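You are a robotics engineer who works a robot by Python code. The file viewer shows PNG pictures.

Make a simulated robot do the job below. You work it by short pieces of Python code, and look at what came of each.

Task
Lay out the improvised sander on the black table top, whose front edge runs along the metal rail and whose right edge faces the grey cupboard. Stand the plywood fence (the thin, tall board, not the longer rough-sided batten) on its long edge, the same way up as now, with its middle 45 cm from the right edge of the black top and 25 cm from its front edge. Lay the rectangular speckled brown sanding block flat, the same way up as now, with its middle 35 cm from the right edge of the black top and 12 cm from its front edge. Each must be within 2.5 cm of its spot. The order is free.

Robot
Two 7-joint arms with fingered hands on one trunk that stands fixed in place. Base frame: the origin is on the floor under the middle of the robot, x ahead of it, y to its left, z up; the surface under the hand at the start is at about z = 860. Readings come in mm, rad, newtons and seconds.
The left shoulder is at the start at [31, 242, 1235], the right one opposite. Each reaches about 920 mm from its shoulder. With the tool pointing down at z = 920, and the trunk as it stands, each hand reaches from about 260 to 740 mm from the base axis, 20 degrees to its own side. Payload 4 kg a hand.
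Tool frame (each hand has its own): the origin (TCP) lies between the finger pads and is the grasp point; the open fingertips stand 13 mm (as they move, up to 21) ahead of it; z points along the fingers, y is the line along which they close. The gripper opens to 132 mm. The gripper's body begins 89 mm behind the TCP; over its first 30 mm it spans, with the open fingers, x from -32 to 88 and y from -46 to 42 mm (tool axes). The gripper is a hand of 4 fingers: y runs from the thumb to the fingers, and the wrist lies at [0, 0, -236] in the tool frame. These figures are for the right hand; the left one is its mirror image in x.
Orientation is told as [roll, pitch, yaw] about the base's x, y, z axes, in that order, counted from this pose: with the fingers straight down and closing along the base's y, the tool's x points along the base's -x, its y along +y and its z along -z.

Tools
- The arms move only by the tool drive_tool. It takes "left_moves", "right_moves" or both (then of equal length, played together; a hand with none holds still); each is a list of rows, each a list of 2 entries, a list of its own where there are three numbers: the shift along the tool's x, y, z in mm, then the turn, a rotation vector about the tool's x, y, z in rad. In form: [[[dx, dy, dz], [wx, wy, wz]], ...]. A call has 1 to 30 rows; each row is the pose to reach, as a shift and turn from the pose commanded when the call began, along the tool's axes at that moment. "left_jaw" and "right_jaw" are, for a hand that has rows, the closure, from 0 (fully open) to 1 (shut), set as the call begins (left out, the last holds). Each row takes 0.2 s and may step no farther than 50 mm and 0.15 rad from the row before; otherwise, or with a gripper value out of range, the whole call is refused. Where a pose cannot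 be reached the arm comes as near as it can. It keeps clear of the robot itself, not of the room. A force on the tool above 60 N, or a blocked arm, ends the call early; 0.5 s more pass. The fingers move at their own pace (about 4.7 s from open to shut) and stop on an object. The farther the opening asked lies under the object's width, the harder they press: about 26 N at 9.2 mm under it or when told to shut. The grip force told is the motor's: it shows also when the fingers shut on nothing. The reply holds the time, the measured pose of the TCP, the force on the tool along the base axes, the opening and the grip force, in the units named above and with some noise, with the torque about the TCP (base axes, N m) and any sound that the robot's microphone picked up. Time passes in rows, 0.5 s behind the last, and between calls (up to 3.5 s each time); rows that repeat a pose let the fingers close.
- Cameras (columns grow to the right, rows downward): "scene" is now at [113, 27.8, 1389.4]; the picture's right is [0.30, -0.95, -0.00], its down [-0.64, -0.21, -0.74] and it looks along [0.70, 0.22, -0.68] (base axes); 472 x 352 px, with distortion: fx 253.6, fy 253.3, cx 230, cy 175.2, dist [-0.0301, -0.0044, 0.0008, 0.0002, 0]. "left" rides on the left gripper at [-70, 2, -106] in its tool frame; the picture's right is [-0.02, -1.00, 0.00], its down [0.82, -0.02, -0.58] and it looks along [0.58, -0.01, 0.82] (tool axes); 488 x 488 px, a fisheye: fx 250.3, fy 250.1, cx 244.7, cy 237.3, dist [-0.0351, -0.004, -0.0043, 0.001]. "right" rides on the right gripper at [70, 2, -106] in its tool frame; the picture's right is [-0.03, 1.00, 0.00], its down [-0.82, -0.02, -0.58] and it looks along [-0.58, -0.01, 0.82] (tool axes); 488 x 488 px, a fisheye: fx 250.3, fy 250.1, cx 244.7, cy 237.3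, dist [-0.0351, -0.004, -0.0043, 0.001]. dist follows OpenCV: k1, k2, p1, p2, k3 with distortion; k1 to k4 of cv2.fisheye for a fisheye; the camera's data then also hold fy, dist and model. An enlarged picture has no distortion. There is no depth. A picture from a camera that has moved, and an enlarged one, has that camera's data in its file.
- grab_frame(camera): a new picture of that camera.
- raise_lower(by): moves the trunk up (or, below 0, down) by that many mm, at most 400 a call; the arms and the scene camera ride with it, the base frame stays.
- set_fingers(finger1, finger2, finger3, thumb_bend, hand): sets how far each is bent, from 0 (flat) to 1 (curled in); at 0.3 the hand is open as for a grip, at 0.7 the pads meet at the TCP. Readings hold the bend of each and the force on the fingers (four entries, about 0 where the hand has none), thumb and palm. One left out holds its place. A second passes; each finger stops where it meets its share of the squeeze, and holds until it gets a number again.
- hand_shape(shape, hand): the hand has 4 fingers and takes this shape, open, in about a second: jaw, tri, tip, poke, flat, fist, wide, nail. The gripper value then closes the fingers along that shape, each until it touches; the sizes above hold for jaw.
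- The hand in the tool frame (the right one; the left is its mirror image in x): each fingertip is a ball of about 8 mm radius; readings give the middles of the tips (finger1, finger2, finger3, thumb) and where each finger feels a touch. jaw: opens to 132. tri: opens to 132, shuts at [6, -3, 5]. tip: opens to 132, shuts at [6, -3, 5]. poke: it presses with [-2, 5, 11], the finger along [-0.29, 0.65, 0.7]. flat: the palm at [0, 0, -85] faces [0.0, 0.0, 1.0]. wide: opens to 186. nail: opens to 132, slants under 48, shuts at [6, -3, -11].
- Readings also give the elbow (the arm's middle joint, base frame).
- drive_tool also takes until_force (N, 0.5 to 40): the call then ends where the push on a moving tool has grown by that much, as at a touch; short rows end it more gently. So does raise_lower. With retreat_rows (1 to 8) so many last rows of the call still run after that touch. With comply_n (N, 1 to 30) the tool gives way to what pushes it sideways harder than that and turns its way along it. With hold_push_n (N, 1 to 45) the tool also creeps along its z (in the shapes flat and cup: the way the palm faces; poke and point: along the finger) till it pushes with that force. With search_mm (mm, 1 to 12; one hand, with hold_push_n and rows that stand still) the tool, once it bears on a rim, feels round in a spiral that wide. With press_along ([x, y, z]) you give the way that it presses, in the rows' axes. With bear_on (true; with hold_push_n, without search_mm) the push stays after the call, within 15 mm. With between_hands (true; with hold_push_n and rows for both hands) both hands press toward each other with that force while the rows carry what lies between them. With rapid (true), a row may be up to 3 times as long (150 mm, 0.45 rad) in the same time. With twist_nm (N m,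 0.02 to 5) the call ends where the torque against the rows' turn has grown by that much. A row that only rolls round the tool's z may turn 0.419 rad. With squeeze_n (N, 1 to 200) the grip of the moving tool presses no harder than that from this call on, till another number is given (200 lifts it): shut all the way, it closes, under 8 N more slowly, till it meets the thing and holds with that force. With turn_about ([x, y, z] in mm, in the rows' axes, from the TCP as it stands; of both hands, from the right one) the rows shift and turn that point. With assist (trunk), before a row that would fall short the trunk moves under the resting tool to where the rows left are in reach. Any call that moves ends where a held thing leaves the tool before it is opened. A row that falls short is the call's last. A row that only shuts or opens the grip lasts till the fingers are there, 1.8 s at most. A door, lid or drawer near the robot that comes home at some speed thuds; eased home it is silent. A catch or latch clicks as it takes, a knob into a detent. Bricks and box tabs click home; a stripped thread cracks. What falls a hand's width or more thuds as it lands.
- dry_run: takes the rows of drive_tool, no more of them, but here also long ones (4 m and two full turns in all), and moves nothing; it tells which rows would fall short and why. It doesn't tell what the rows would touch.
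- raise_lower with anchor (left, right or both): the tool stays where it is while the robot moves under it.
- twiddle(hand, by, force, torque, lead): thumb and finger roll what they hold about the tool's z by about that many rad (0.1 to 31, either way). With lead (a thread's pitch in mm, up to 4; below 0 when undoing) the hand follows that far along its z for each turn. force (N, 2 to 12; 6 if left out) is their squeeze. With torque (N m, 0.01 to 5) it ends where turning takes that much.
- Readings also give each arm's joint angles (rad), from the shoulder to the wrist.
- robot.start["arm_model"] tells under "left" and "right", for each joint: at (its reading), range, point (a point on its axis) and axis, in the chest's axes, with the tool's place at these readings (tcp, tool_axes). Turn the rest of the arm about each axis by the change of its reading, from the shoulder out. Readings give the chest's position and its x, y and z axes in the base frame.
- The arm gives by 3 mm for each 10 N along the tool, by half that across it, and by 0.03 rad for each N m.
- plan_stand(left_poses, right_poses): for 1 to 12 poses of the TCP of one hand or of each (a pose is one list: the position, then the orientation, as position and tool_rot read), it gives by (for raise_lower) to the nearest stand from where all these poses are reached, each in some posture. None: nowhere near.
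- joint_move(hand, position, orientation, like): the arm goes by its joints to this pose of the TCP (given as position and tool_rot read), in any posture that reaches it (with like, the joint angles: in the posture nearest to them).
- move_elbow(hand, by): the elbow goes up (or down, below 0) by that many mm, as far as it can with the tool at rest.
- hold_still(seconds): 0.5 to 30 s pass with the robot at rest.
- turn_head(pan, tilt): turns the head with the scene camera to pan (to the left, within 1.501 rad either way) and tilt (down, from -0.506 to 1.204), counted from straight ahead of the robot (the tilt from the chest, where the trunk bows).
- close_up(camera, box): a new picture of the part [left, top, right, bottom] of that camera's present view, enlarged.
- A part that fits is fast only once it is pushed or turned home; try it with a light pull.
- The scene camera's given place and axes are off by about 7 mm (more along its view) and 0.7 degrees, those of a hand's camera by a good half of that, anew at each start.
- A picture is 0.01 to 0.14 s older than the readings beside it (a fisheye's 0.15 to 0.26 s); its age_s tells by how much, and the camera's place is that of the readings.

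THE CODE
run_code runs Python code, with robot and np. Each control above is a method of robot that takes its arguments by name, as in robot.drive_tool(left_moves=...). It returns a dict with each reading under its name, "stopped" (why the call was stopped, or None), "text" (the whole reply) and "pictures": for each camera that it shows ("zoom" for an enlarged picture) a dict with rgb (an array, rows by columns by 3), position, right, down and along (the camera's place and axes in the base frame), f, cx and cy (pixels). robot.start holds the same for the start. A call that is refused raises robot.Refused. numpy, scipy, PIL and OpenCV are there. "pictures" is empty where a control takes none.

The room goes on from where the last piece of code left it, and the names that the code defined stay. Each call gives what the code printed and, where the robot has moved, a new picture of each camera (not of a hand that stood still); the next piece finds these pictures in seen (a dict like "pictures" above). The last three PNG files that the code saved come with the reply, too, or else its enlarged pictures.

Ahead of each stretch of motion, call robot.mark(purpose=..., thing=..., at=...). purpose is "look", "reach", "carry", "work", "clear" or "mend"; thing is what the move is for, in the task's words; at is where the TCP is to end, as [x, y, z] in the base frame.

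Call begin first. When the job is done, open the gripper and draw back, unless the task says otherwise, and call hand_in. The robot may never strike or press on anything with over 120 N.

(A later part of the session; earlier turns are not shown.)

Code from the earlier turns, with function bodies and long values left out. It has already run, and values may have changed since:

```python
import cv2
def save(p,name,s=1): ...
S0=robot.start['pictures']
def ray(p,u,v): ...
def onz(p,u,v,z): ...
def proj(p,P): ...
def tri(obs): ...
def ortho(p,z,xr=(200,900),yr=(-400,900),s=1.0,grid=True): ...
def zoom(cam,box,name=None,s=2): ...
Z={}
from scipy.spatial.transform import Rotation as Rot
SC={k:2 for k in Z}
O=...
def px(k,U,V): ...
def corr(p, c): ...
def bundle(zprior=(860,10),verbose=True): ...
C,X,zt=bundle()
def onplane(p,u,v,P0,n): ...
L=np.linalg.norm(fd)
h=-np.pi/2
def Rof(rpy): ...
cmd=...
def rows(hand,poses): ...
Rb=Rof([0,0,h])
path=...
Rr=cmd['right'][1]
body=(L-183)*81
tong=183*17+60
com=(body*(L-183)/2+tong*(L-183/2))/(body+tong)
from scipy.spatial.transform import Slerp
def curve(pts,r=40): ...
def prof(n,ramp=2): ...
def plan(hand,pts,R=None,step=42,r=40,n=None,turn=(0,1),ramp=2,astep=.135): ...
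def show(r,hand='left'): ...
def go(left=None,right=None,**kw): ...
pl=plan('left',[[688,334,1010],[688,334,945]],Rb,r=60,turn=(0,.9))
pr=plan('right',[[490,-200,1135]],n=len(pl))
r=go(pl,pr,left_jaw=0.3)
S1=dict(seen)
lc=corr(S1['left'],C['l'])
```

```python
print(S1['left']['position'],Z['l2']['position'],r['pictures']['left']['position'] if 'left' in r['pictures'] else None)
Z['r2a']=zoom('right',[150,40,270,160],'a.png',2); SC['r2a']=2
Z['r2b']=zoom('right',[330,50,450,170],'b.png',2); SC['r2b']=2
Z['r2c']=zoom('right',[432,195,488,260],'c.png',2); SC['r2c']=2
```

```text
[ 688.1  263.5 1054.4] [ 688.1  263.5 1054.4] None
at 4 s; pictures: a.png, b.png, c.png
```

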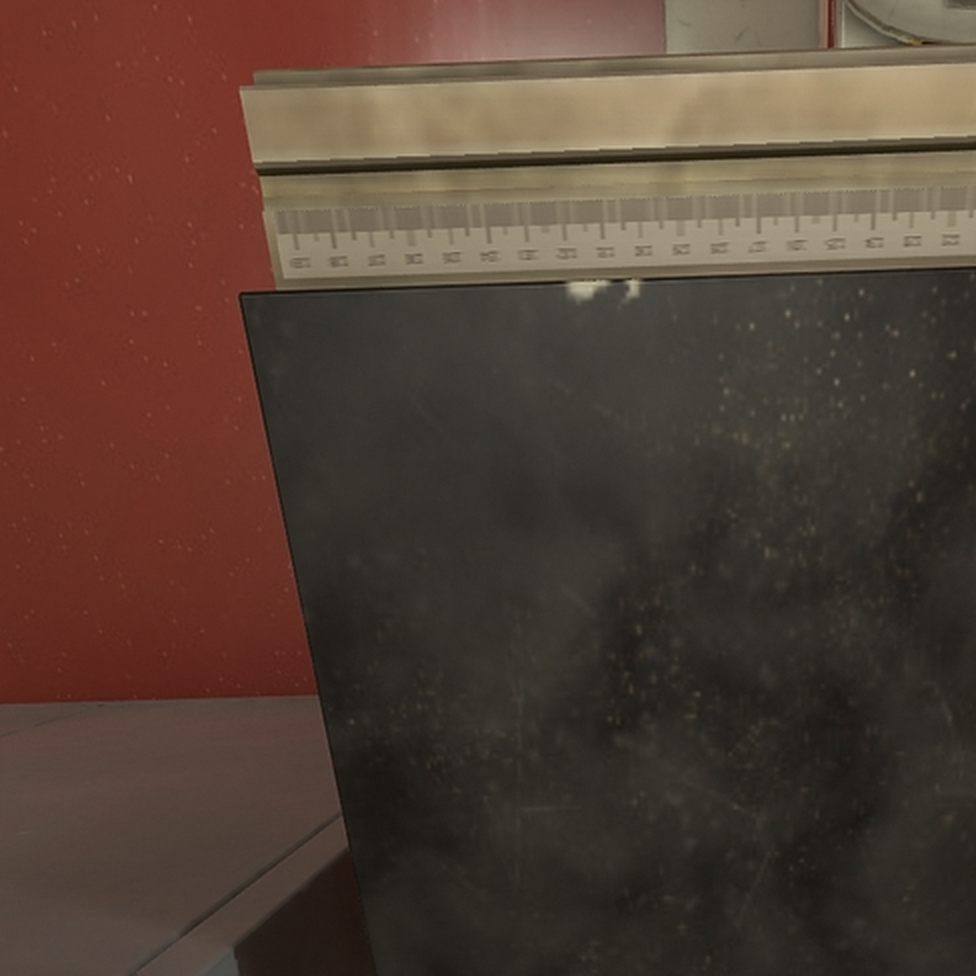

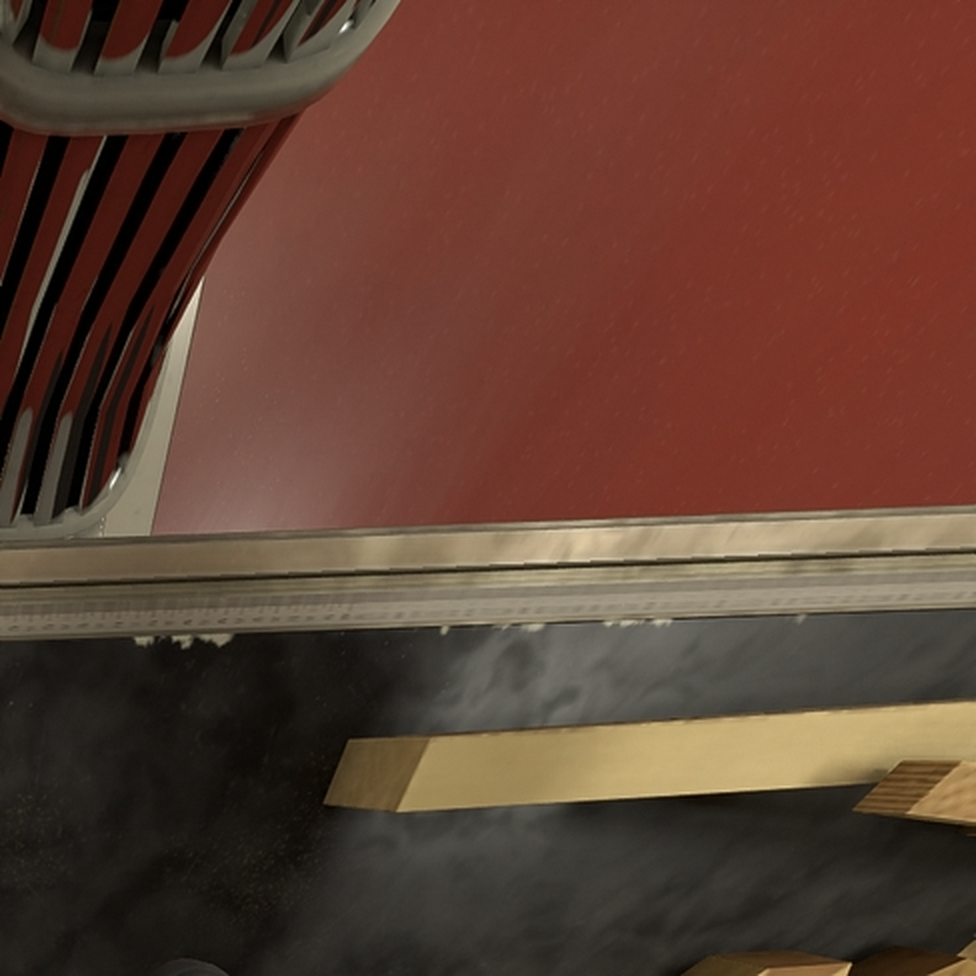

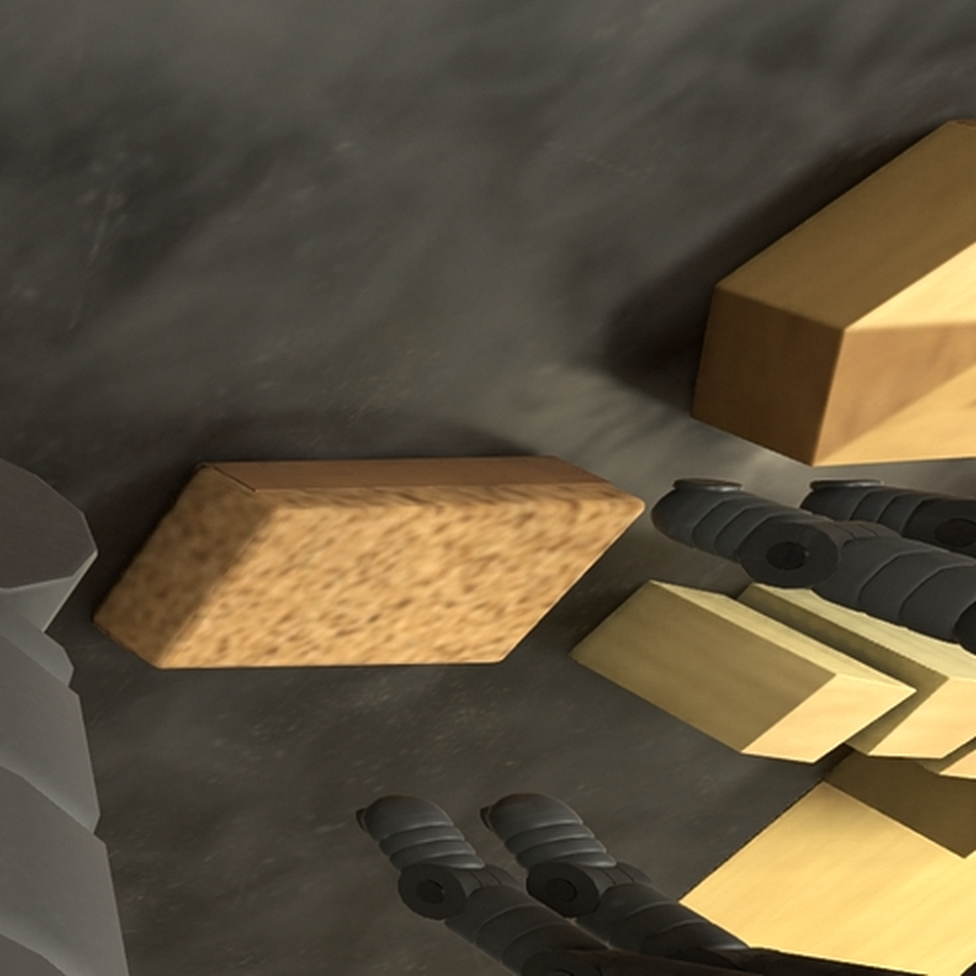

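```python
O['hexC'].append(('l2',623,786)); O['hBR'].append(('l2',481,727)); O['hBL'].append(('l2',473,839)); O['hL'].append(('l2',599,884))
O['T_hR']+= [('l2',624,594),('r2c',716,286)]
O['sb']+=[('l2',267,861),('r2c',835,673)]
O['T_cor'].append(('r2a',239,293))
O['bRF'].append(('r2b',430,737)); O['bRB'].append(('r2b',396,812)); O['T_bRF'].append(('r2b',349,740)); O['T_chip'].append(('r2b',444,630))
O['hR'].append(('r2c',843,329)); O['hBR'].append(('r2c',813,466))
O['T_kFL'].append(('r2c',553,456)); O['T_kFR'].append(('r2c',204,463))
O['T_sb']=[('s_blk',346,207),('l2',283,740),('r2c',651,580)]
O['T_sb2']=[('s_blk',393,162),('l2',194,733),('r2c',570,656)]
O['sb2']=[('s_blk',373,54),('l2',162,854),('r2c',743,752)]
O['sb3']=[('s_blk',263,75),('l2',254,918),('r2c',915,690),('r_c',354,716)]
C,X,zt=bundle()
```

```text
cost 38.722876553620964 250 zt 860.8422752723092 3.550229179884619
[[ -8.1427  -3.0342 -18.7211   0.0016  -0.0097   0.0044]
 [ -2.14    -3.3893   3.1202   0.0088   0.0031   0.0119]
 [  0.4518   8.4286   2.6575  -0.001   -0.0051  -0.0001]]
hexC [606.6 445.1 889.9] [0.7 0.7 3.6] [[-0.0, -0.6], [0.1, -0.1], [0.4, -1.0], [-0.3, -0.8]]
hFR [562.4 416.6 890.4] [0.7 1.1 3.6] [[-1.1, 0.1], [0.7, -0.0], [-0.3, 0.1]]
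hFL [559.8 467.9 890.7] [0.7 1.  3.6] [[0.5, -0.1], [-0.5, 0.1], [0.1, -0.1]]
hR [609.6 393.1 889.8] [0.7 0.7 3.6] [[-0.0, 0.6], [0.1, 0.0], [-0.1, 0.4], [0.1, 0.1]]
hBR [653.4 421.  889.9] [0.8 0.7 3.6] [[-0.5, 0.3], [0.4, -0.1], [0.4, 0.5], [0.4, 0.5], [-0.7, -0.2]]
hBL [650.9 473.3 889.7] [0.8 0.8 3.6] [[-0.1, 0.5], [0.1, -0.1], [-0.3, 0.1], [0.0, 0.5]]
hL [604.2 497.  890.2] [0.7 0.8 3.6] [[-0.6, -0.3], [0.3, 0.1], [-0.6, -0.2], [-0.1, 0.3]]
T_hFR [562.7 417.  860.7] [0.7 0.8 3.6] [[0.2, -0.0], [0.0, -0.4], [0.2, -0.4]]
T_hR [609.2 392.4 861.1] [0.6 0.7 3.6] [[-0.0, -0.2], [-0.5, -0.4], [-0.3, 0.1], [0.1, -0.2]]
T_hFL [560.4 469.  860.9] [0.7 0.9 3.6] [[-0.1, -0.6], [-0.3, 0.2], [-0.4, -0.4]]
fRF [444.9 322.6 940.8] [0.6 0.8 3.6] [[0.7, -0.1], [-1.1, 0.3], [0.4, 0.0]]
fRB [466.  320.  941.2] [0.7 0.7 3.6] [[-0.2, -0.0], [0.3, -0.9], [-0.2, -1.1]]
fRFb [444.6 322.1 924.6] [0.7 0.9 3.6] [[-0.0, -0.1], [-0.1, -0.1]]
fRBb [465.3 319.2 925.4] [0.7 0.9 3.6] [[0.0, 0.0], [0.1, 0.1]]
fLF [501.3 776.4 940.8] [1.  2.2 4. ] [[0.5, 0.1], [-0.3, 0.4]]
fLB [521.1 771.8 942.2] [1.1 2.2 4. ] [[0.1, 0.0], [-0.0, 0.0]]
bRF [428.1  93.  914.3] [0.5 0.7 3.5] [[0.6, 0.2], [0.1, 0.4], [-0.3, 0.4], [0.5, 0.0]]
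bRB [460.6  94.  913.9] [0.6 0.7 3.6] [[-0.4, 0.5], [0.2, -0.2], [0.6, -0.6], [-0.3, -0.1]]
T_bRF [428.   92.6 861. ] [0.6 0.8 3.6] [[-0.2, 0.0], [-0.1, 0.1], [-0.2, -0.1]]
T_cor [ 378.3 -320.8  860.5] [0.8 2.  3.6] [[0.3, 0.0], [-1.5, 0.4], [2.0, -0.1]]
T_chip [381.5 119.7 860.4] [0.5 0.7 3.6] [[0.5, 0.1], [0.5, 0.0], [0.3, 0.5], [0.1, 0.2]]
T_chipA [380.1   7.9 861. ] [0.6 0.9 3.6] [[0.0, 0.2], [0.1, 0.3], [-0.1, 0.6]]
T_chipB [379.4 -45.3 860.6] [0.7 1.  3.6] [[-0.4, -0.4], [-0.7, -0.0], [-0.1, 0.4]]
T_bw [382.3 595.6 859.7] [0.7 1.3 3.7] [[1.0, -0.6], [-0.1, 0.4], [0.4, -0.2]]
T_kFL [665.3 386.4 861.9] [0.8 0.7 3.6] [[-0.3, -0.1], [-0.2, 0.0], [-0.4, -0.1]]
T_kFR [665.  279.8 861.9] [0.7 0.7 3.6] [[0.0, 0.0], [-0.3, -0.2], [-0.2, -0.3]]
pin [601.5 838.  921.6] [1.6 3.2 4.3] [[-0.0, -0.0], [0.0, -0.0]]
boxBL [564.1 677.5 895.5] [0.9 1.5 3.7] [[-0.3, -0.3], [0.1, 0.2], [-0.2, 0.3]]
boxBR [553.5 588.2 896.1] [0.8 1.1 3.7] [[0.1, -0.3], [-0.1, -0.0], [-0.1, -0.4]]
sb [716.5 456.8 909.5] [1.  1.2 3.6] [[-0.5, 0.5], [-0.4, 0.5], [0.2, -0.7], [0.3, 1.0]]
T_sb [715.8 456.8 860.5] [1.  1.1 3.6] [[0.2, -0.1], [0.4, 0.2], [-0.0, 0.3]]
T_sb2 [746.9 452.9 861. ] [1.  1.1 3.6] [[-0.2, -0.3], [-0.1, -0.1], [-0.1, -0.3]]
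sb2 [747.1 452.9 910.5] [1.1 1.3 3.6] [[-0.1, -0.0], [0.1, -0.1], [-0.0, 0.3]]
sb3 [722.9 485.7 909.8] [1.1 1.3 3.6] [[0.3, 0.5], [-0.5, -1.0], [0.4, -0.0], [0.4, 0.2]]
at 4 s; pictures: none, as the robot has not moved
```

```python
pl=plan('left',[[696.5,333,915],[696.5,333,878]],step=22,r=15)
d=robot.dry_run(left_moves=rows('left',pl)); print(len(pl),d['text'])
if d['text'].startswith('every'):
    robot.mark(purpose='reach',thing='sanding block',at=[695,333,881])
    r=go(pl); show(r)
    if not r['stopped'] and abs(r['left_force'][2])<5:
        r=go([cmd['left']],left_jaw=0.66,squeeze_n=18); show(r)
```

```text
6 every row is in reach
left fingertips at the last pose, as now bent (base frame): [[748.0, 314.0, 876.0], [748.0, 350.0, 876.0], [640.0, 350.0, 876.0], [640.0, 314.0, 876.0]]
stopped None t 5.8
  position [693.3, 331.4, 882.3]
  tool_rot [-0.001, 0.003, -1.57]
  force [-0.1, 0.6, 1.0]
  moment [-0.04, 0.03, 0.03]
  grip_width 91.9
  grip_force 0.1
  finger forces [0.1, 0.0, 0.0, 0.0, 0.1, 0.0]
  fingertips [[-17.8, 53.8, 5.4], [17.2, 53.8, 5.4], [18.1, -53.6, 4.8], [-17.9, -53.7, 5.1]]
  joint angles [1.363, 0.319, -1.182, 0.422, 1.192, -1.478, 0.075]
  elbow [364.3, 326.5, 1160.1]
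{"left joints allow a turn about the tool's z of": [2.967, -2.967]}
stopped None t 7.5
  position [694.5, 332.4, 881.2]
  tool_rot [-0.001, 0.003, -1.57]
  force [0.6, 0.7, -0.9]
  moment [0.0, -0.02, 0.0]
  grip_width 56.6
  grip_force 18.4
  finger forces [16.3, 16.3, 16.8, 0.1, 16.0, 0.0]
  fingertips [[-17.8, 33.3, 4.9], [18.1, 35.2, 5.5], [17.9, -36.9, 5.1], [-18.0, -37.5, 5.4]]
  joint angles [1.365, 0.318, -1.182, 0.415, 1.192, -1.475, 0.07]
  elbow [365.1, 326.5, 1161.4]
{'left_mean force': [0.34, 0.17, 0.28], 'left_touch': [[-17.7, 29.4, 4.8], [18.6, 30.4, 5.6], [18.0, -32.5, 4.8], [-18.1, -33.1, 5.4]], 'right_mean force': [-0.04, 0.15, 0.08], "left joints allow a turn about the tool's z of": [2.967, -2.967]}
at 8 s; pictures: scene, left
```

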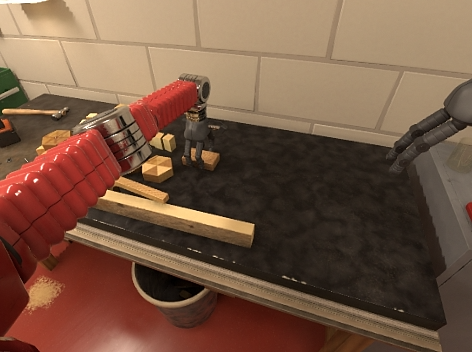

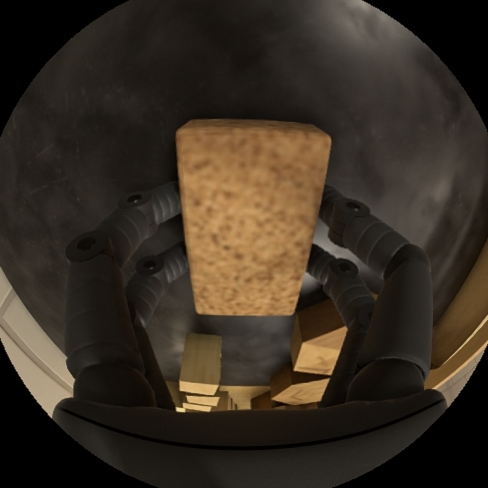

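```python
robot.mark(purpose='carry',thing='sanding block',at=[500,32,881])
pl=plan('left',[[694,331,938],[502,32,938],[502,32,888]],r=35,step=40)
d=robot.dry_run(left_moves=rows('left',pl)); print(len(pl),d['text'])
if d['text'].startswith('every'):
    r=go(pl); show(r)
    if not r['stopped'] and r['left_grip_width']>50:
        r=go([(np.array([502,32,z]),Rb) for z in (884,880,877,874,872)],until_force=3); show(r)
```

```text
14 every row is in reach
left fingertips at the last pose, as now bent (base frame): [[534.0, 13.0, 886.0], [535.0, 49.0, 886.0], [463.0, 49.0, 886.0], [462.0, 13.0, 886.0]]
stopped stopped in row 6 (left hand): the held thing left the tool; the commanded pose is now the measured one t 9.1
  position [622.2, 221.9, 937.6]
  tool_rot [0.004, 0.009, -1.569]
  force [0.2, -0.9, 0.1]
  moment [-0.01, -0.02, -0.01]
  grip_width 43.5
  grip_force 0.0
  finger forces [0.1, 0.0, 0.0, 0.0, 0.0, 0.0]
  fingertips [[-17.7, 29.4, 5.6], [17.7, 29.4, 5.2], [18.1, -29.1, 5.0], [-17.9, -29.7, 4.9]]
  joint angles [1.321, 0.52, -1.216, 1.227, 1.255, -1.674, 0.648]
  elbow [342.9, 391.7, 1153.3]
{"left joints allow a turn about the tool's z of": [3.665, -2.618], 'heard': 'thud', 'stopped in row 6 (left hand)': 'the held thing left the tool; the commanded pose is now the measured one'}
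at 9 s; pictures: scene, left
```

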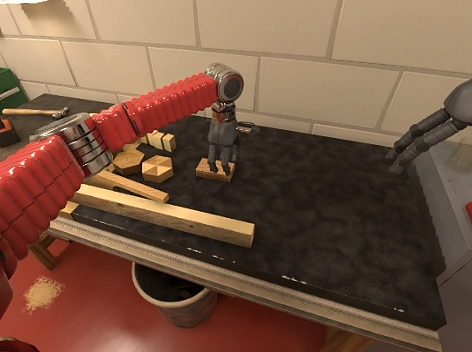

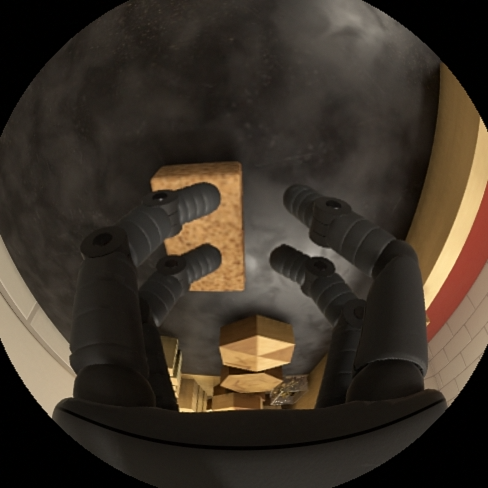

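```python
S3=dict(seen)
# camera at the moment of the grip
g=dict(S1['left']); g['position']=S1['left']['position']+np.array([694.5,332.4,881.2])-np.array([686.3,334,947.8])
gc=corr(g,C['l']); l1=corr(S1['left'],C['l']); l2=corr(Z['l2'],C['l'])
for z in (876,880,884,888,892):
    a=[onz(gc,u,v,z)[:2].round(1) for u,v in [(176,135),(332,140),(294.5,315),(194.5,313)]]
    b=[onz(l2,*px('l2',u,v),z)[:2].round(1) for u,v in [(168,178),(494,186),(448,632),(219,630)]]
    print(z,np.array(a).tolist(),'|',np.array(b).tolist())
Z['s3']=zoom('scene',[180,135,260,195],'a.png',2); SC['s3']=2
Z['l3']=zoom('left',[130,140,330,380],'b.png',2); SC['l3']=2
Z['r3']=zoom('right',[410,170,488,250],'c.png',2); SC['r3']=2
print(Z['l3']['position'])
```

```text
876 [[727.4, 281.8], [658.1, 282.3], [659.6, 403.8], [730.8, 401.8]] | [[729.4, 281.3], [663.3, 281.6], [663.9, 396.2], [730.3, 396.2]]
880 [[726.3, 281.0], [659.6, 281.5], [661.0, 398.4], [729.6, 396.6]] | [[728.5, 280.8], [663.9, 281.2], [664.5, 393.1], [729.4, 393.1]]
884 [[725.2, 280.3], [661.1, 280.7], [662.5, 393.1], [728.4, 391.3]] | [[727.6, 280.4], [664.5, 280.8], [665.1, 390.0], [728.4, 390.0]]
888 [[724.1, 279.5], [662.6, 279.9], [663.9, 387.8], [727.2, 386.1]] | [[726.7, 280.0], [665.1, 280.3], [665.7, 386.9], [727.5, 386.9]]
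892 [[723.0, 278.7], [664.1, 279.1], [665.4, 382.5], [726.0, 380.8]] | [[725.8, 279.5], [665.8, 279.9], [666.3, 383.9], [726.6, 383.9]]
[ 624.   151.5 1044.3]
at 9 s; pictures: a.png, b.png, c.png
```

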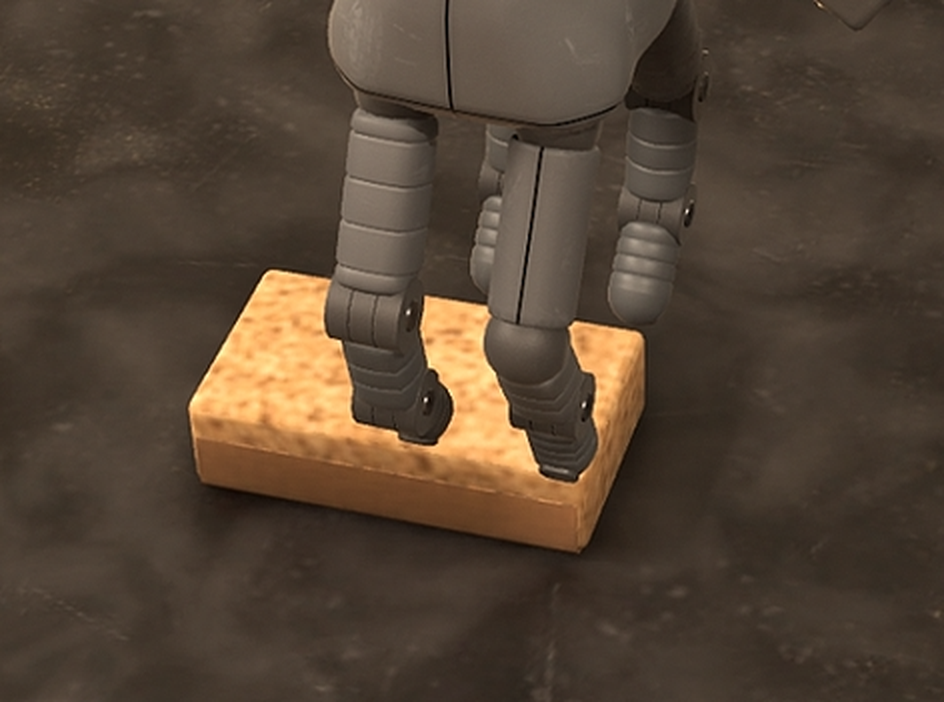

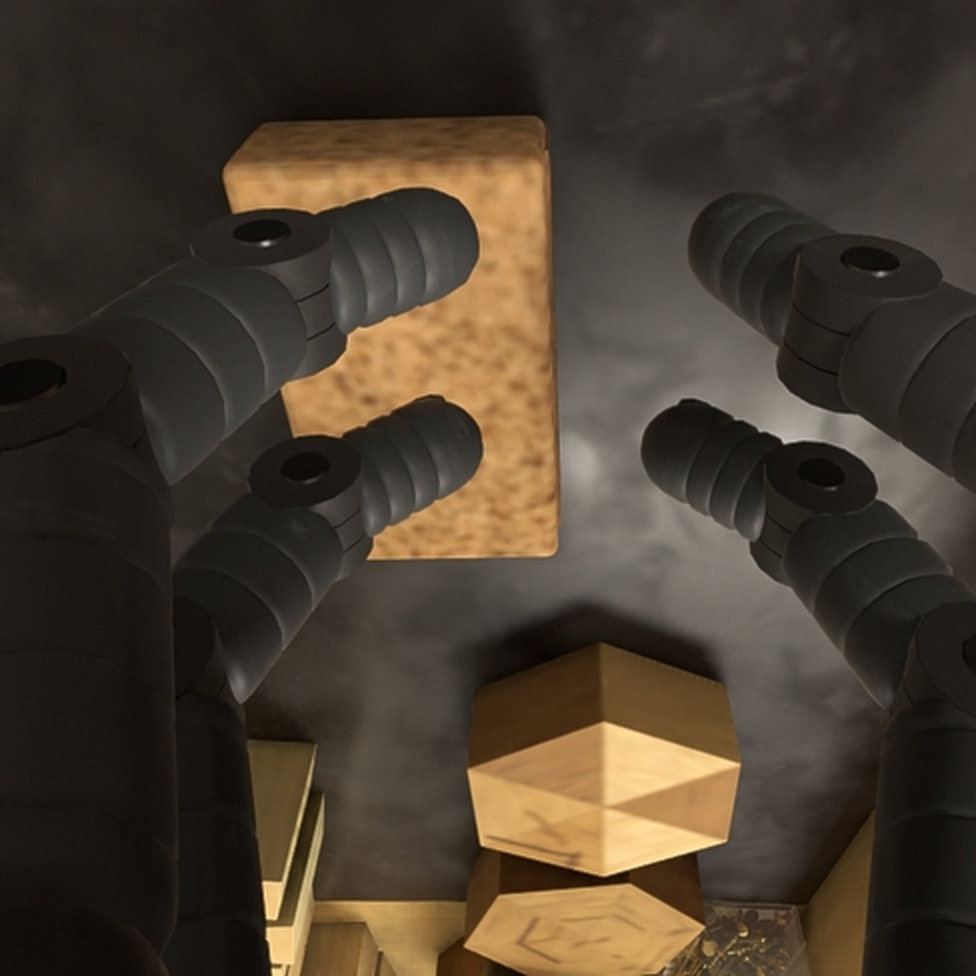

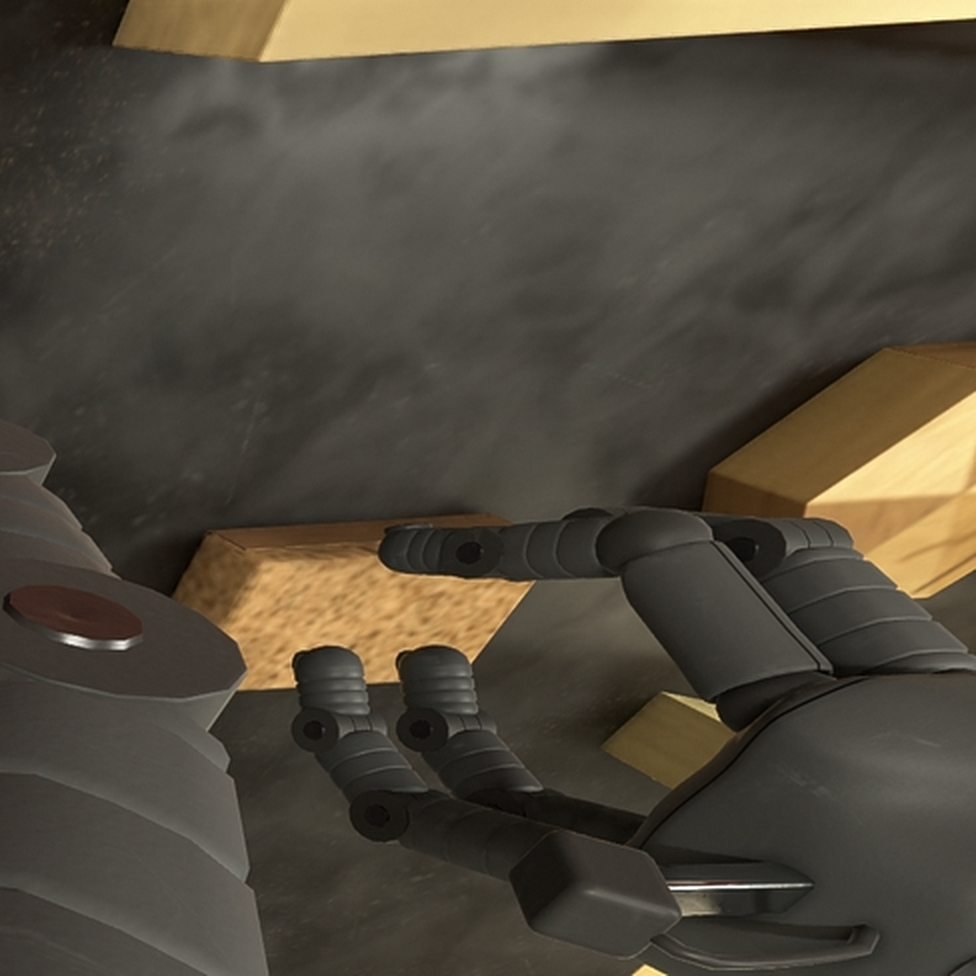

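```python
l3=corr(Z['l3'],C['l']); s3=corr(Z['s3'],C['s']); r3=corr(Z['r3'],C['r'])
for u,v in [(221,168),(547,160),(559,556),(372,559)]: print(onz(l3,*px('l3',u,v),887).round(1))
for u,v in [(263,122),(541,116)]: print('bottom',onz(l3,*px('l3',u,v),zt).round(1))
for u,v in [(201,483),(582,552),(646,408)]: print('scene',onz(s3,*px('s3',u,v),zt).round(1))
for u,v in [(208,530),(488,514)]: print('right',onz(r3,*px('r3',u,v),zt).round(1))
O['hexC'].append(('l3',604,803)); O['hR'].append(('l3',604,722)); O['T_hR'].append(('l3',602,642)); O['hBR'].append(('l3',468,769)); O['hFR'].append(('l3',740,765)); O['hL'].append(('l3',606,876)); O['T_sb'].append(('l3',318,744))
C2,X2,zt2=bundle(verbose=False)
for n in ['T_cor','T_chip','T_bw','bRB','fRF','fRB','fLF','fLB','hR']: print(n,X2[n].round(1))
save(ortho(corr(S3['left'],C['l']),887.6,xr=(540,780),yr=(160,440),s=4),'a.png')
```

```text
[688.8 210.5 887. ]
[626.5 207.8 887. ]
[622.1 316.4 887. ]
[671.7 318.3 887. ]
bottom [688.2 210.2 860.8]
bottom [628.  207.8 860.8]
scene [625.1 319.1 860.8]
scene [630.5 212.2 860.8]
scene [690.5 213.1 860.8]
right [630.  212.9 860.8]
right [625.8 319.6 860.8]
cost 81.75221989504806 264 zt 858.1818136913267 3.079248056196559
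[[ -9.0087  -0.3858 -20.4193   0.0036  -0.0086   0.0057]
 [ -4.5095  -5.6533   0.9049   0.0026  -0.0003   0.0142]
 [  0.4813   7.2113   2.2522  -0.0017  -0.0079   0.0021]]
T_cor [ 376.5 -322.2  858. ]
T_chip [380.7 120.1 858. ]
T_bw [382.9 599.5 856.1]
bRB [460.  94. 912.]
fRF [445.  323.8 938.5]
fRB [466.1 321.1 939.1]
fLF [504.1 783.6 936.9]
fLB [524.2 778.9 938.2]
hR [611.  394.4 887.3]
at 9 s; pictures: a.png
```

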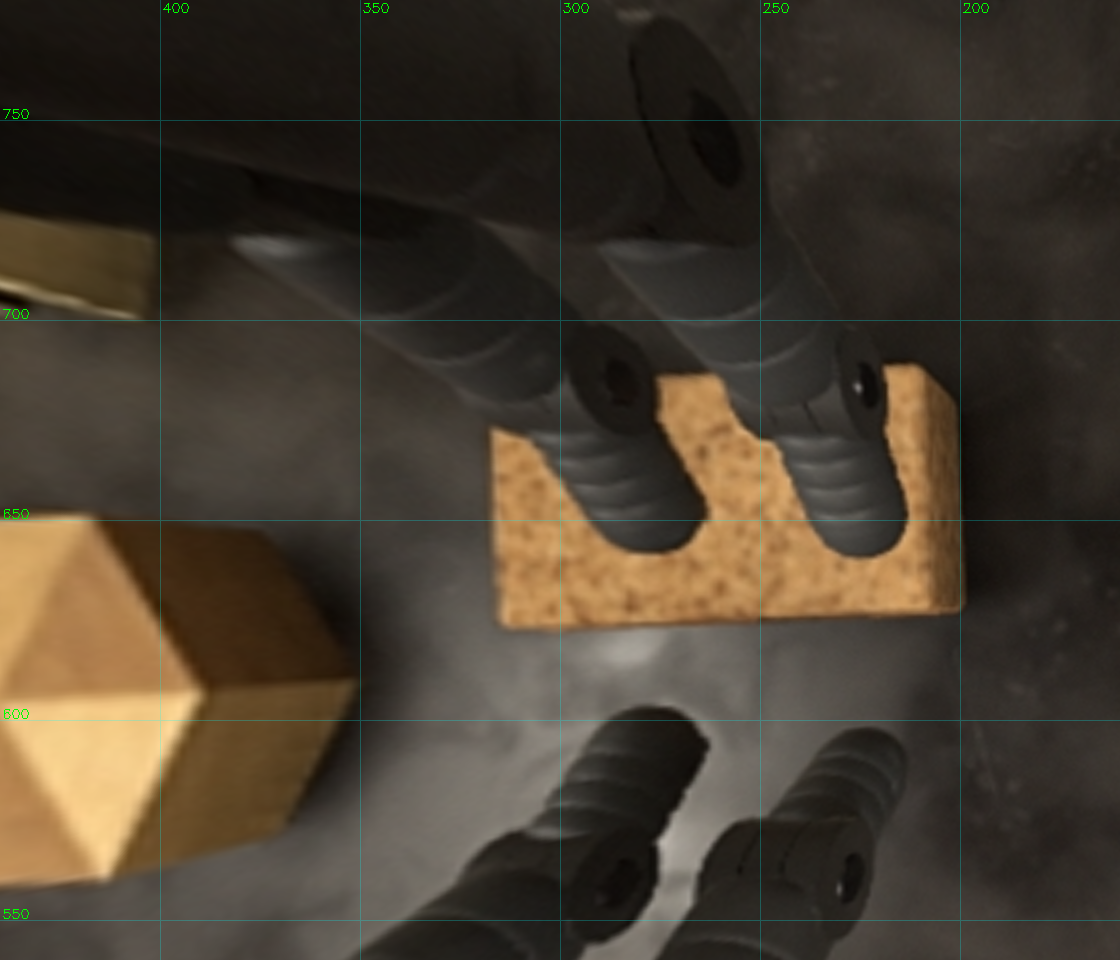

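```python
Rb2=Rof([0,0,h+0.04])
robot.mark(purpose='mend',thing='sanding block',at=[657,266,876])
pl=plan('left',[[657.5,266,928],[657.5,266,877]],Rb2,n=11,r=20,turn=(0,.6),ramp=1)
print([p.round(0).tolist() for p,_ in pl])
r=go(pl,left_jaw=0.32); show(r)
```

```text
[[625.0, 226.0, 937.0], [632.0, 234.0, 935.0], [638.0, 242.0, 933.0], [644.0, 249.0, 932.0], [650.0, 257.0, 929.0], [655.0, 263.0, 922.0], [657.0, 266.0, 913.0], [658.0, 266.0, 903.0], [658.0, 266.0, 892.0], [658.0, 266.0, 882.0], [658.0, 266.0, 877.0]]
stopped None t 11.7
  position [656.3, 264.8, 878.6]
  tool_rot [0.0, -0.003, -1.53]
  force [-0.1, -0.1, -0.2]
  moment [0.0, -0.03, 0.03]
  grip_width 85.5
  grip_force 0.0
  finger forces [0.0, 0.0, 0.1, 0.0, 0.0, 0.0]
  fingertips [[-17.4, 51.9, 4.1], [17.9, 52.7, 5.7], [18.4, -52.4, 4.6], [-17.1, -50.9, 4.8]]
  joint angles [1.276, 0.456, -1.211, 0.923, 1.21, -1.548, 0.459]
  elbow [346.7, 371.4, 1138.3]
{"left joints allow a turn about the tool's z of": [3.491, -2.618]}
at 12 s; pictures: scene, left
```

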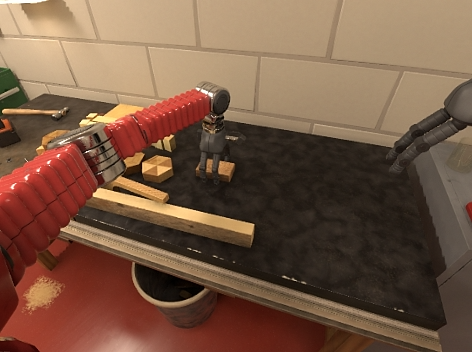

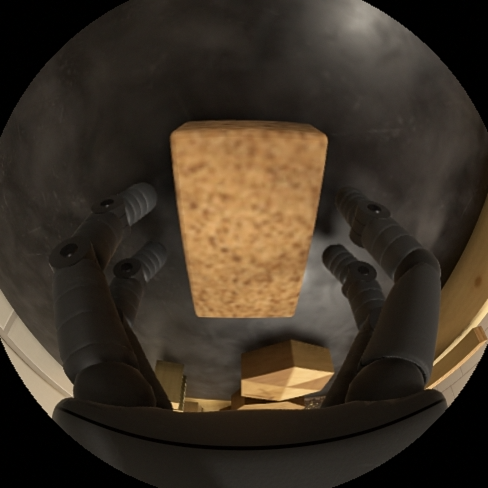

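```python
S4=dict(seen)
Z['s4']=zoom('scene',[182,140,250,191],'a.png',2); SC['s4']=2
Z['l4']=zoom('left',[110,100,390,380],'b.png',2); SC['l4']=2
Z['r4']=zoom('right',[425,190,485,250],'c.png',2); SC['r4']=2
print(Z['l4']['position'])
```

```text
[662.9 195.6 984.9]
at 12 s; pictures: a.png, b.png, c.png
```

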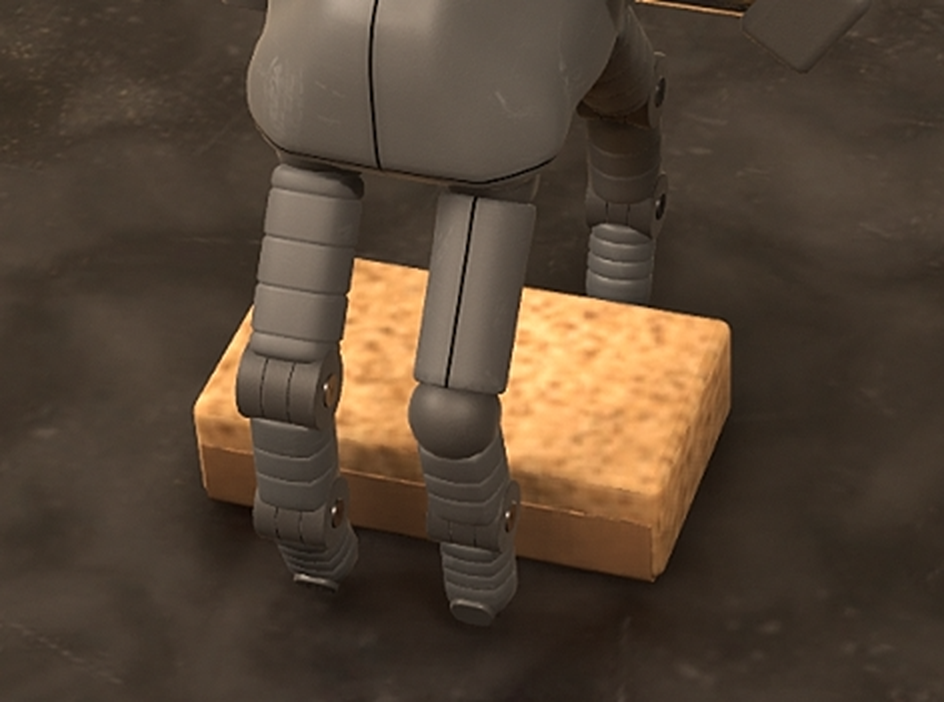

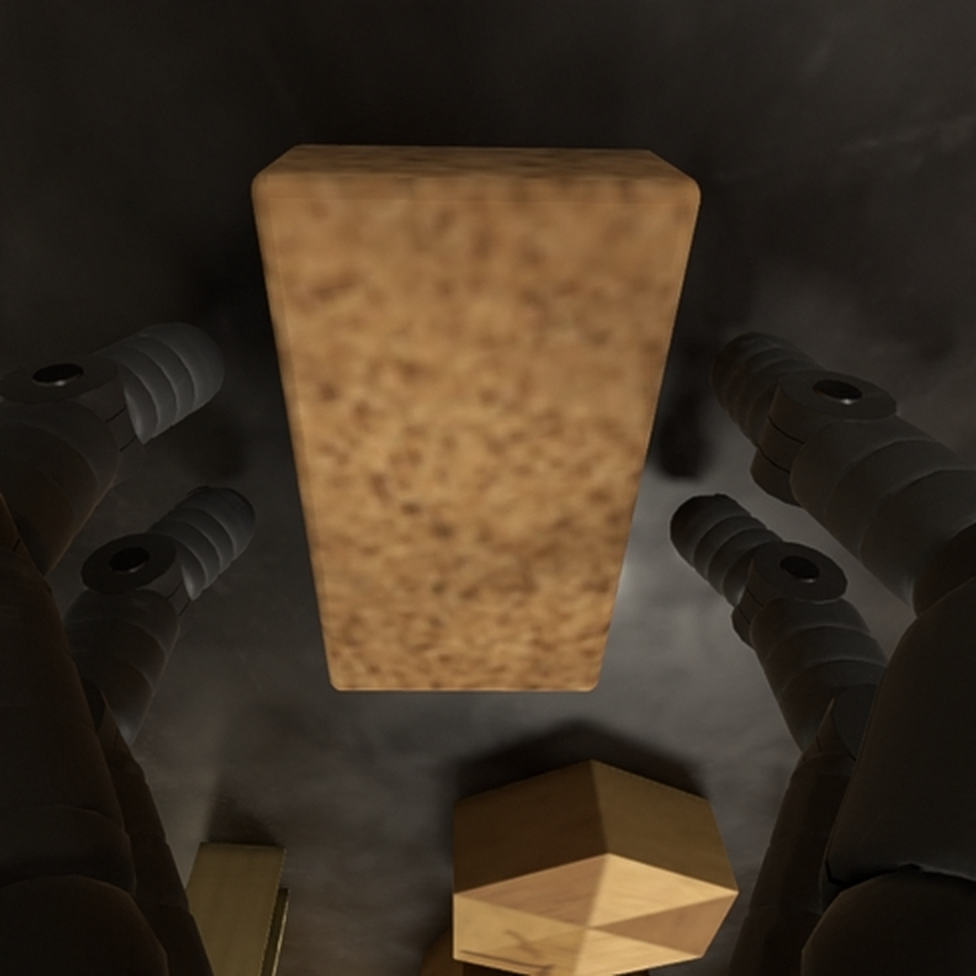

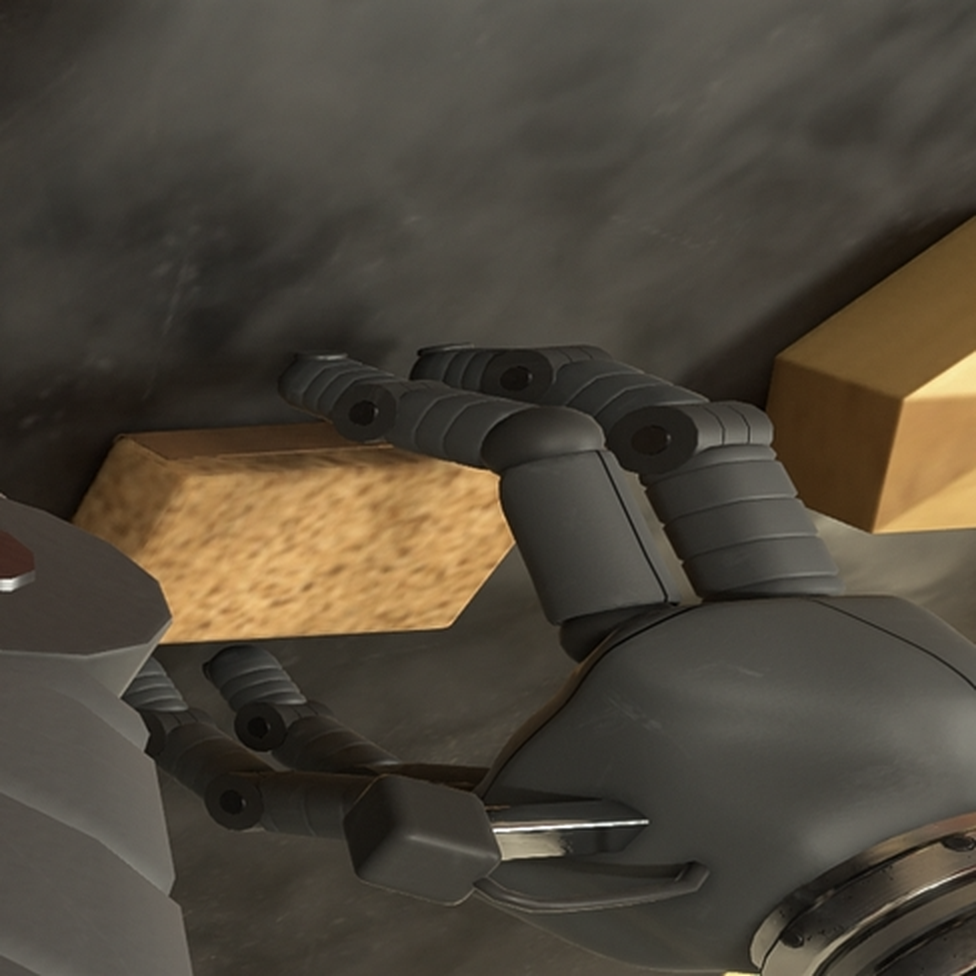

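```python
robot.mark(purpose='mend',thing='sanding block',at=[657,265,875])
r=go([(np.array([657.5,266,874.]),Rb2)]*7,left_jaw=0.68,squeeze_n=11); show(r)
G0=robot.grab_frame(camera='left')['pictures']['left']
if r['left_grip_force']>7 and not r['stopped']:
    robot.mark(purpose='carry',thing='sanding block',at=[500,32,876])
    r=go(plan('left',[[657,265,888],[648,250,894]],step=10,r=7,ramp=1)); show(r)
```

```text
stopped None t 13.3
  position [656.2, 266.5, 875.2]
  tool_rot [0.0, -0.003, -1.53]
  force [-0.1, -0.5, 0.2]
  moment [0.03, -0.01, 0.03]
  grip_width 57.2
  grip_force 11.2
  finger forces [9.9, 9.7, 10.8, 0.0, 9.1, 0.1]
  fingertips [[-17.9, 36.0, 4.2], [18.5, 35.5, 5.2], [17.6, -35.7, 4.9], [-17.3, -36.6, 5.4]]
  joint angles [1.271, 0.452, -1.211, 0.916, 1.206, -1.541, 0.454]
  elbow [343.6, 371.1, 1133.8]
{'left_mean force': [0.39, -0.11, -0.05], 'left_touch': [[-17.7, 30.2, 5.7], [18.8, 31.2, 5.6], [18.2, -31.1, 5.4], [-19.2, -32.1, 5.2]], 'right_mean force': [0.01, -0.11, -0.19], "left joints allow a turn about the tool's z of": [3.491, -2.618]}
stopped None t 14.8
  position [647.7, 250.1, 895.1]
  tool_rot [0.0, -0.003, -1.53]
  force [0.1, 0.7, -0.1]
  moment [0.03, 0.01, -0.01]
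  grip_width 57.2
  grip_force 11.2
  finger forces [9.9, 9.5, 10.6, 0.1, 9.1, 0.1]
  fingertips [[-17.9, 36.0, 4.2], [18.5, 35.5, 5.2], [17.6, -35.7, 4.9], [-17.3, -36.6, 5.4]]
  joint angles [1.279, 0.471, -1.201, 1.016, 1.208, -1.588, 0.525]
  elbow [345.7, 377.8, 1138.3]
{'left_touch': [[-18.1, 30.5, 5.4], [17.6, 31.0, 5.0], [18.3, -30.5, 4.5], [-18.3, -32.5, 5.2]], "left joints allow a turn about the tool's z of": [3.491, -3.316]}
at 15 s; pictures: scene, left
```

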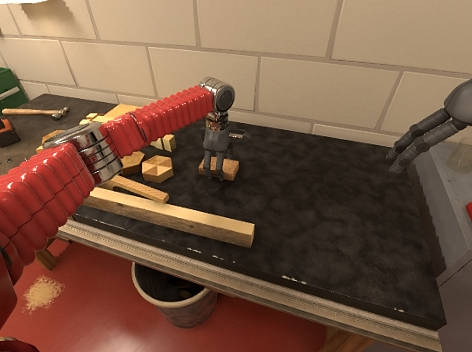

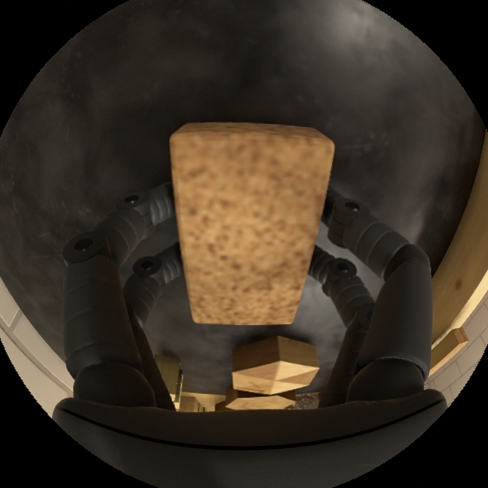

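```python
G1=seen['left']
a=G0['rgb'][100:350,130:380]; b=G1['rgb'][100:350,130:380]
ga=cv2.cvtColor(G0['rgb'],cv2.COLOR_RGB2GRAY).astype(np.float32); gb=cv2.cvtColor(G1['rgb'],cv2.COLOR_RGB2GRAY).astype(np.float32)
for sl in [(slice(145,215),slice(190,310)),(slice(240,315),slice(200,295))]: print(cv2.phaseCorrelate(ga[sl].copy(),gb[sl].copy(),cv2.createHanningWindow(ga[sl].shape[::-1],cv2.CV_32F)))
save(np.hstack([a,b,cv2.absdiff(a,b)]),'a.png',2)
```

```text
((-0.1704142878257855, 0.13367317234975218), 0.9791196591324276)
((-0.0427575542332832, 0.40369886046988057), 1.0901098277833727)
at 15 s; pictures: a.png
```

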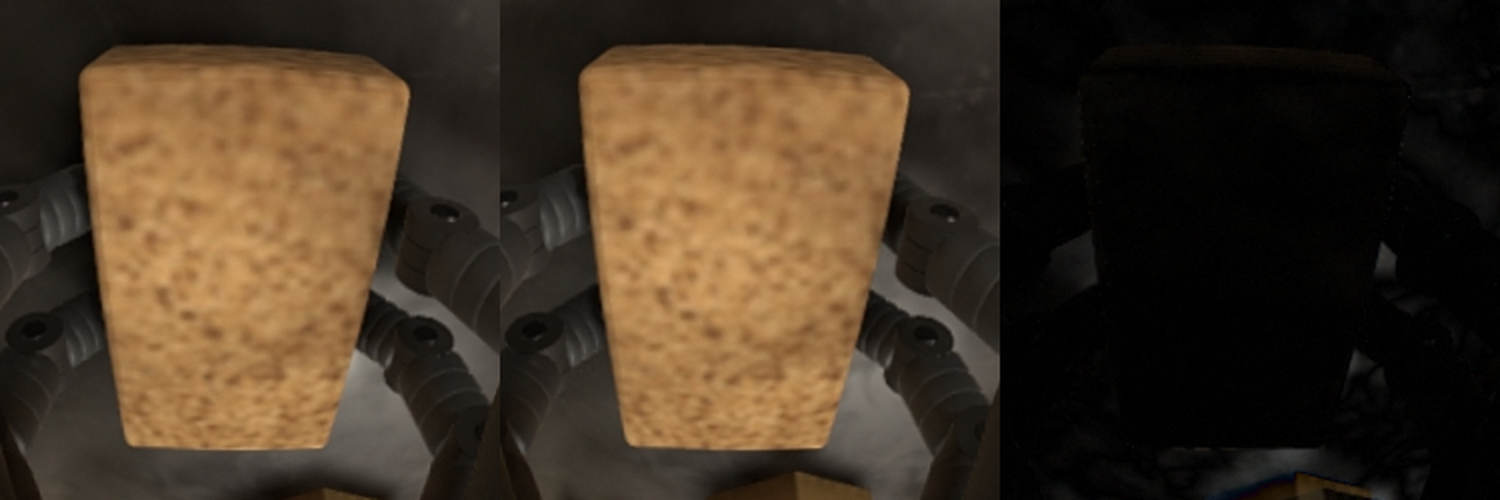

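```python
robot.mark(purpose='carry',thing='sanding block',at=[500,31,875])
pl=plan('left',[[535,55,894],[501,31,892],[501,31,880]],Rb,r=30,step=24,ramp=3)
r=go(pl); print(len(pl)); show(r)
if not r['stopped'] and r['left_grip_width']>50:
    r=go([(np.array([501,31,z]),Rb) for z in (877,875,873,871.5)],until_force=2.5); show(r)
```

```text
15
stopped None t 18.1
  position [501.1, 31.3, 880.6]
  tool_rot [-0.004, -0.006, -1.566]
  force [-0.4, 0.4, -1.3]
  moment [0.02, 0.01, -0.03]
  grip_width 57.2
  grip_force 11.3
  finger forces [9.9, 9.5, 10.5, 0.0, 8.9, 0.0]
  fingertips [[-17.9, 36.0, 4.2], [18.5, 35.5, 5.2], [17.6, -35.7, 4.9], [-17.3, -36.6, 5.4]]
  joint angles [1.173, 0.311, -1.3, 1.562, 1.155, -1.677, 1.175]
  elbow [347.4, 321.6, 1092.5]
{'left_touch': [[-18.4, 30.8, 4.5], [19.6, 30.1, 5.5], [17.5, -30.9, 4.6], [-19.0, -32.4, 4.4]], "left joints allow a turn about the tool's z of": [4.189, -2.094]}
stopped stopped in row 4 (left hand): the force on the tool changed by as much as was asked; the commanded pose now lies on the row's line, as far along as the tool got t 19.8
  position [501.0, 31.3, 875.4]
  tool_rot [-0.001, -0.006, -1.572]
  force [-0.4, 0.1, 1.1]
  moment [0.0, 0.02, -0.01]
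  grip_width 57.2
  grip_force 10.6
  finger forces [9.8, 9.9, 10.5, 0.0, 8.9, 0.1]
  fingertips [[-17.9, 36.0, 4.2], [18.5, 35.5, 5.2], [17.6, -35.7, 4.9], [-17.3, -36.6, 5.4]]
  joint angles [1.166, 0.305, -1.307, 1.552, 1.143, -1.669, 1.166]
  elbow [347.3, 322.7, 1091.7]
{'left_touch': [[-17.7, 29.6, 5.2], [19.5, 31.1, 5.3], [19.0, -31.2, 5.2], [-18.6, -31.7, 5.1]], "left joints allow a turn about the tool's z of": [4.189, -2.094], 'stopped in row 4 (left hand)': "the force on the tool changed by as much as was asked; the commanded pose now lies on the row's line, as far along as the tool got"}
at 20 s; pictures: scene, left
```

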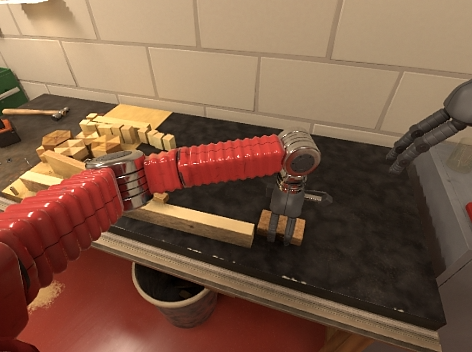

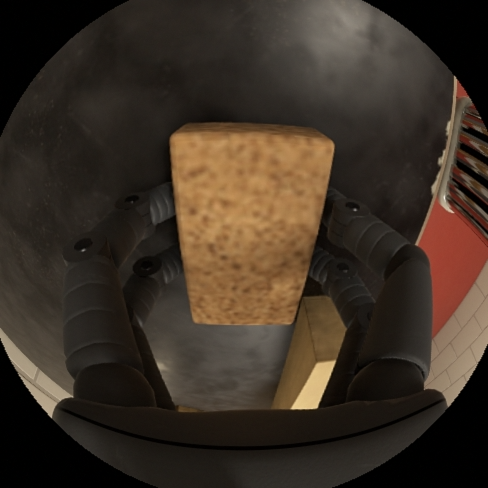

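```python
S5=dict(seen); S5['right']=robot.grab_frame(camera='right')['pictures']['right']
save(ortho(corr(S5['scene'],C['s']),zt,xr=(330,650),yr=(-350,250),s=2),'a.png')
save(ortho(corr(S5['right'],C['r']),zt,xr=(330,650),yr=(-350,250),s=2),'b.png')
save(ortho(corr(S5['left'],C['l']),zt,xr=(330,650),yr=(-100,250),s=2),'c.png')
```

```text
at 20 s; pictures: a.png, b.png, c.png
```

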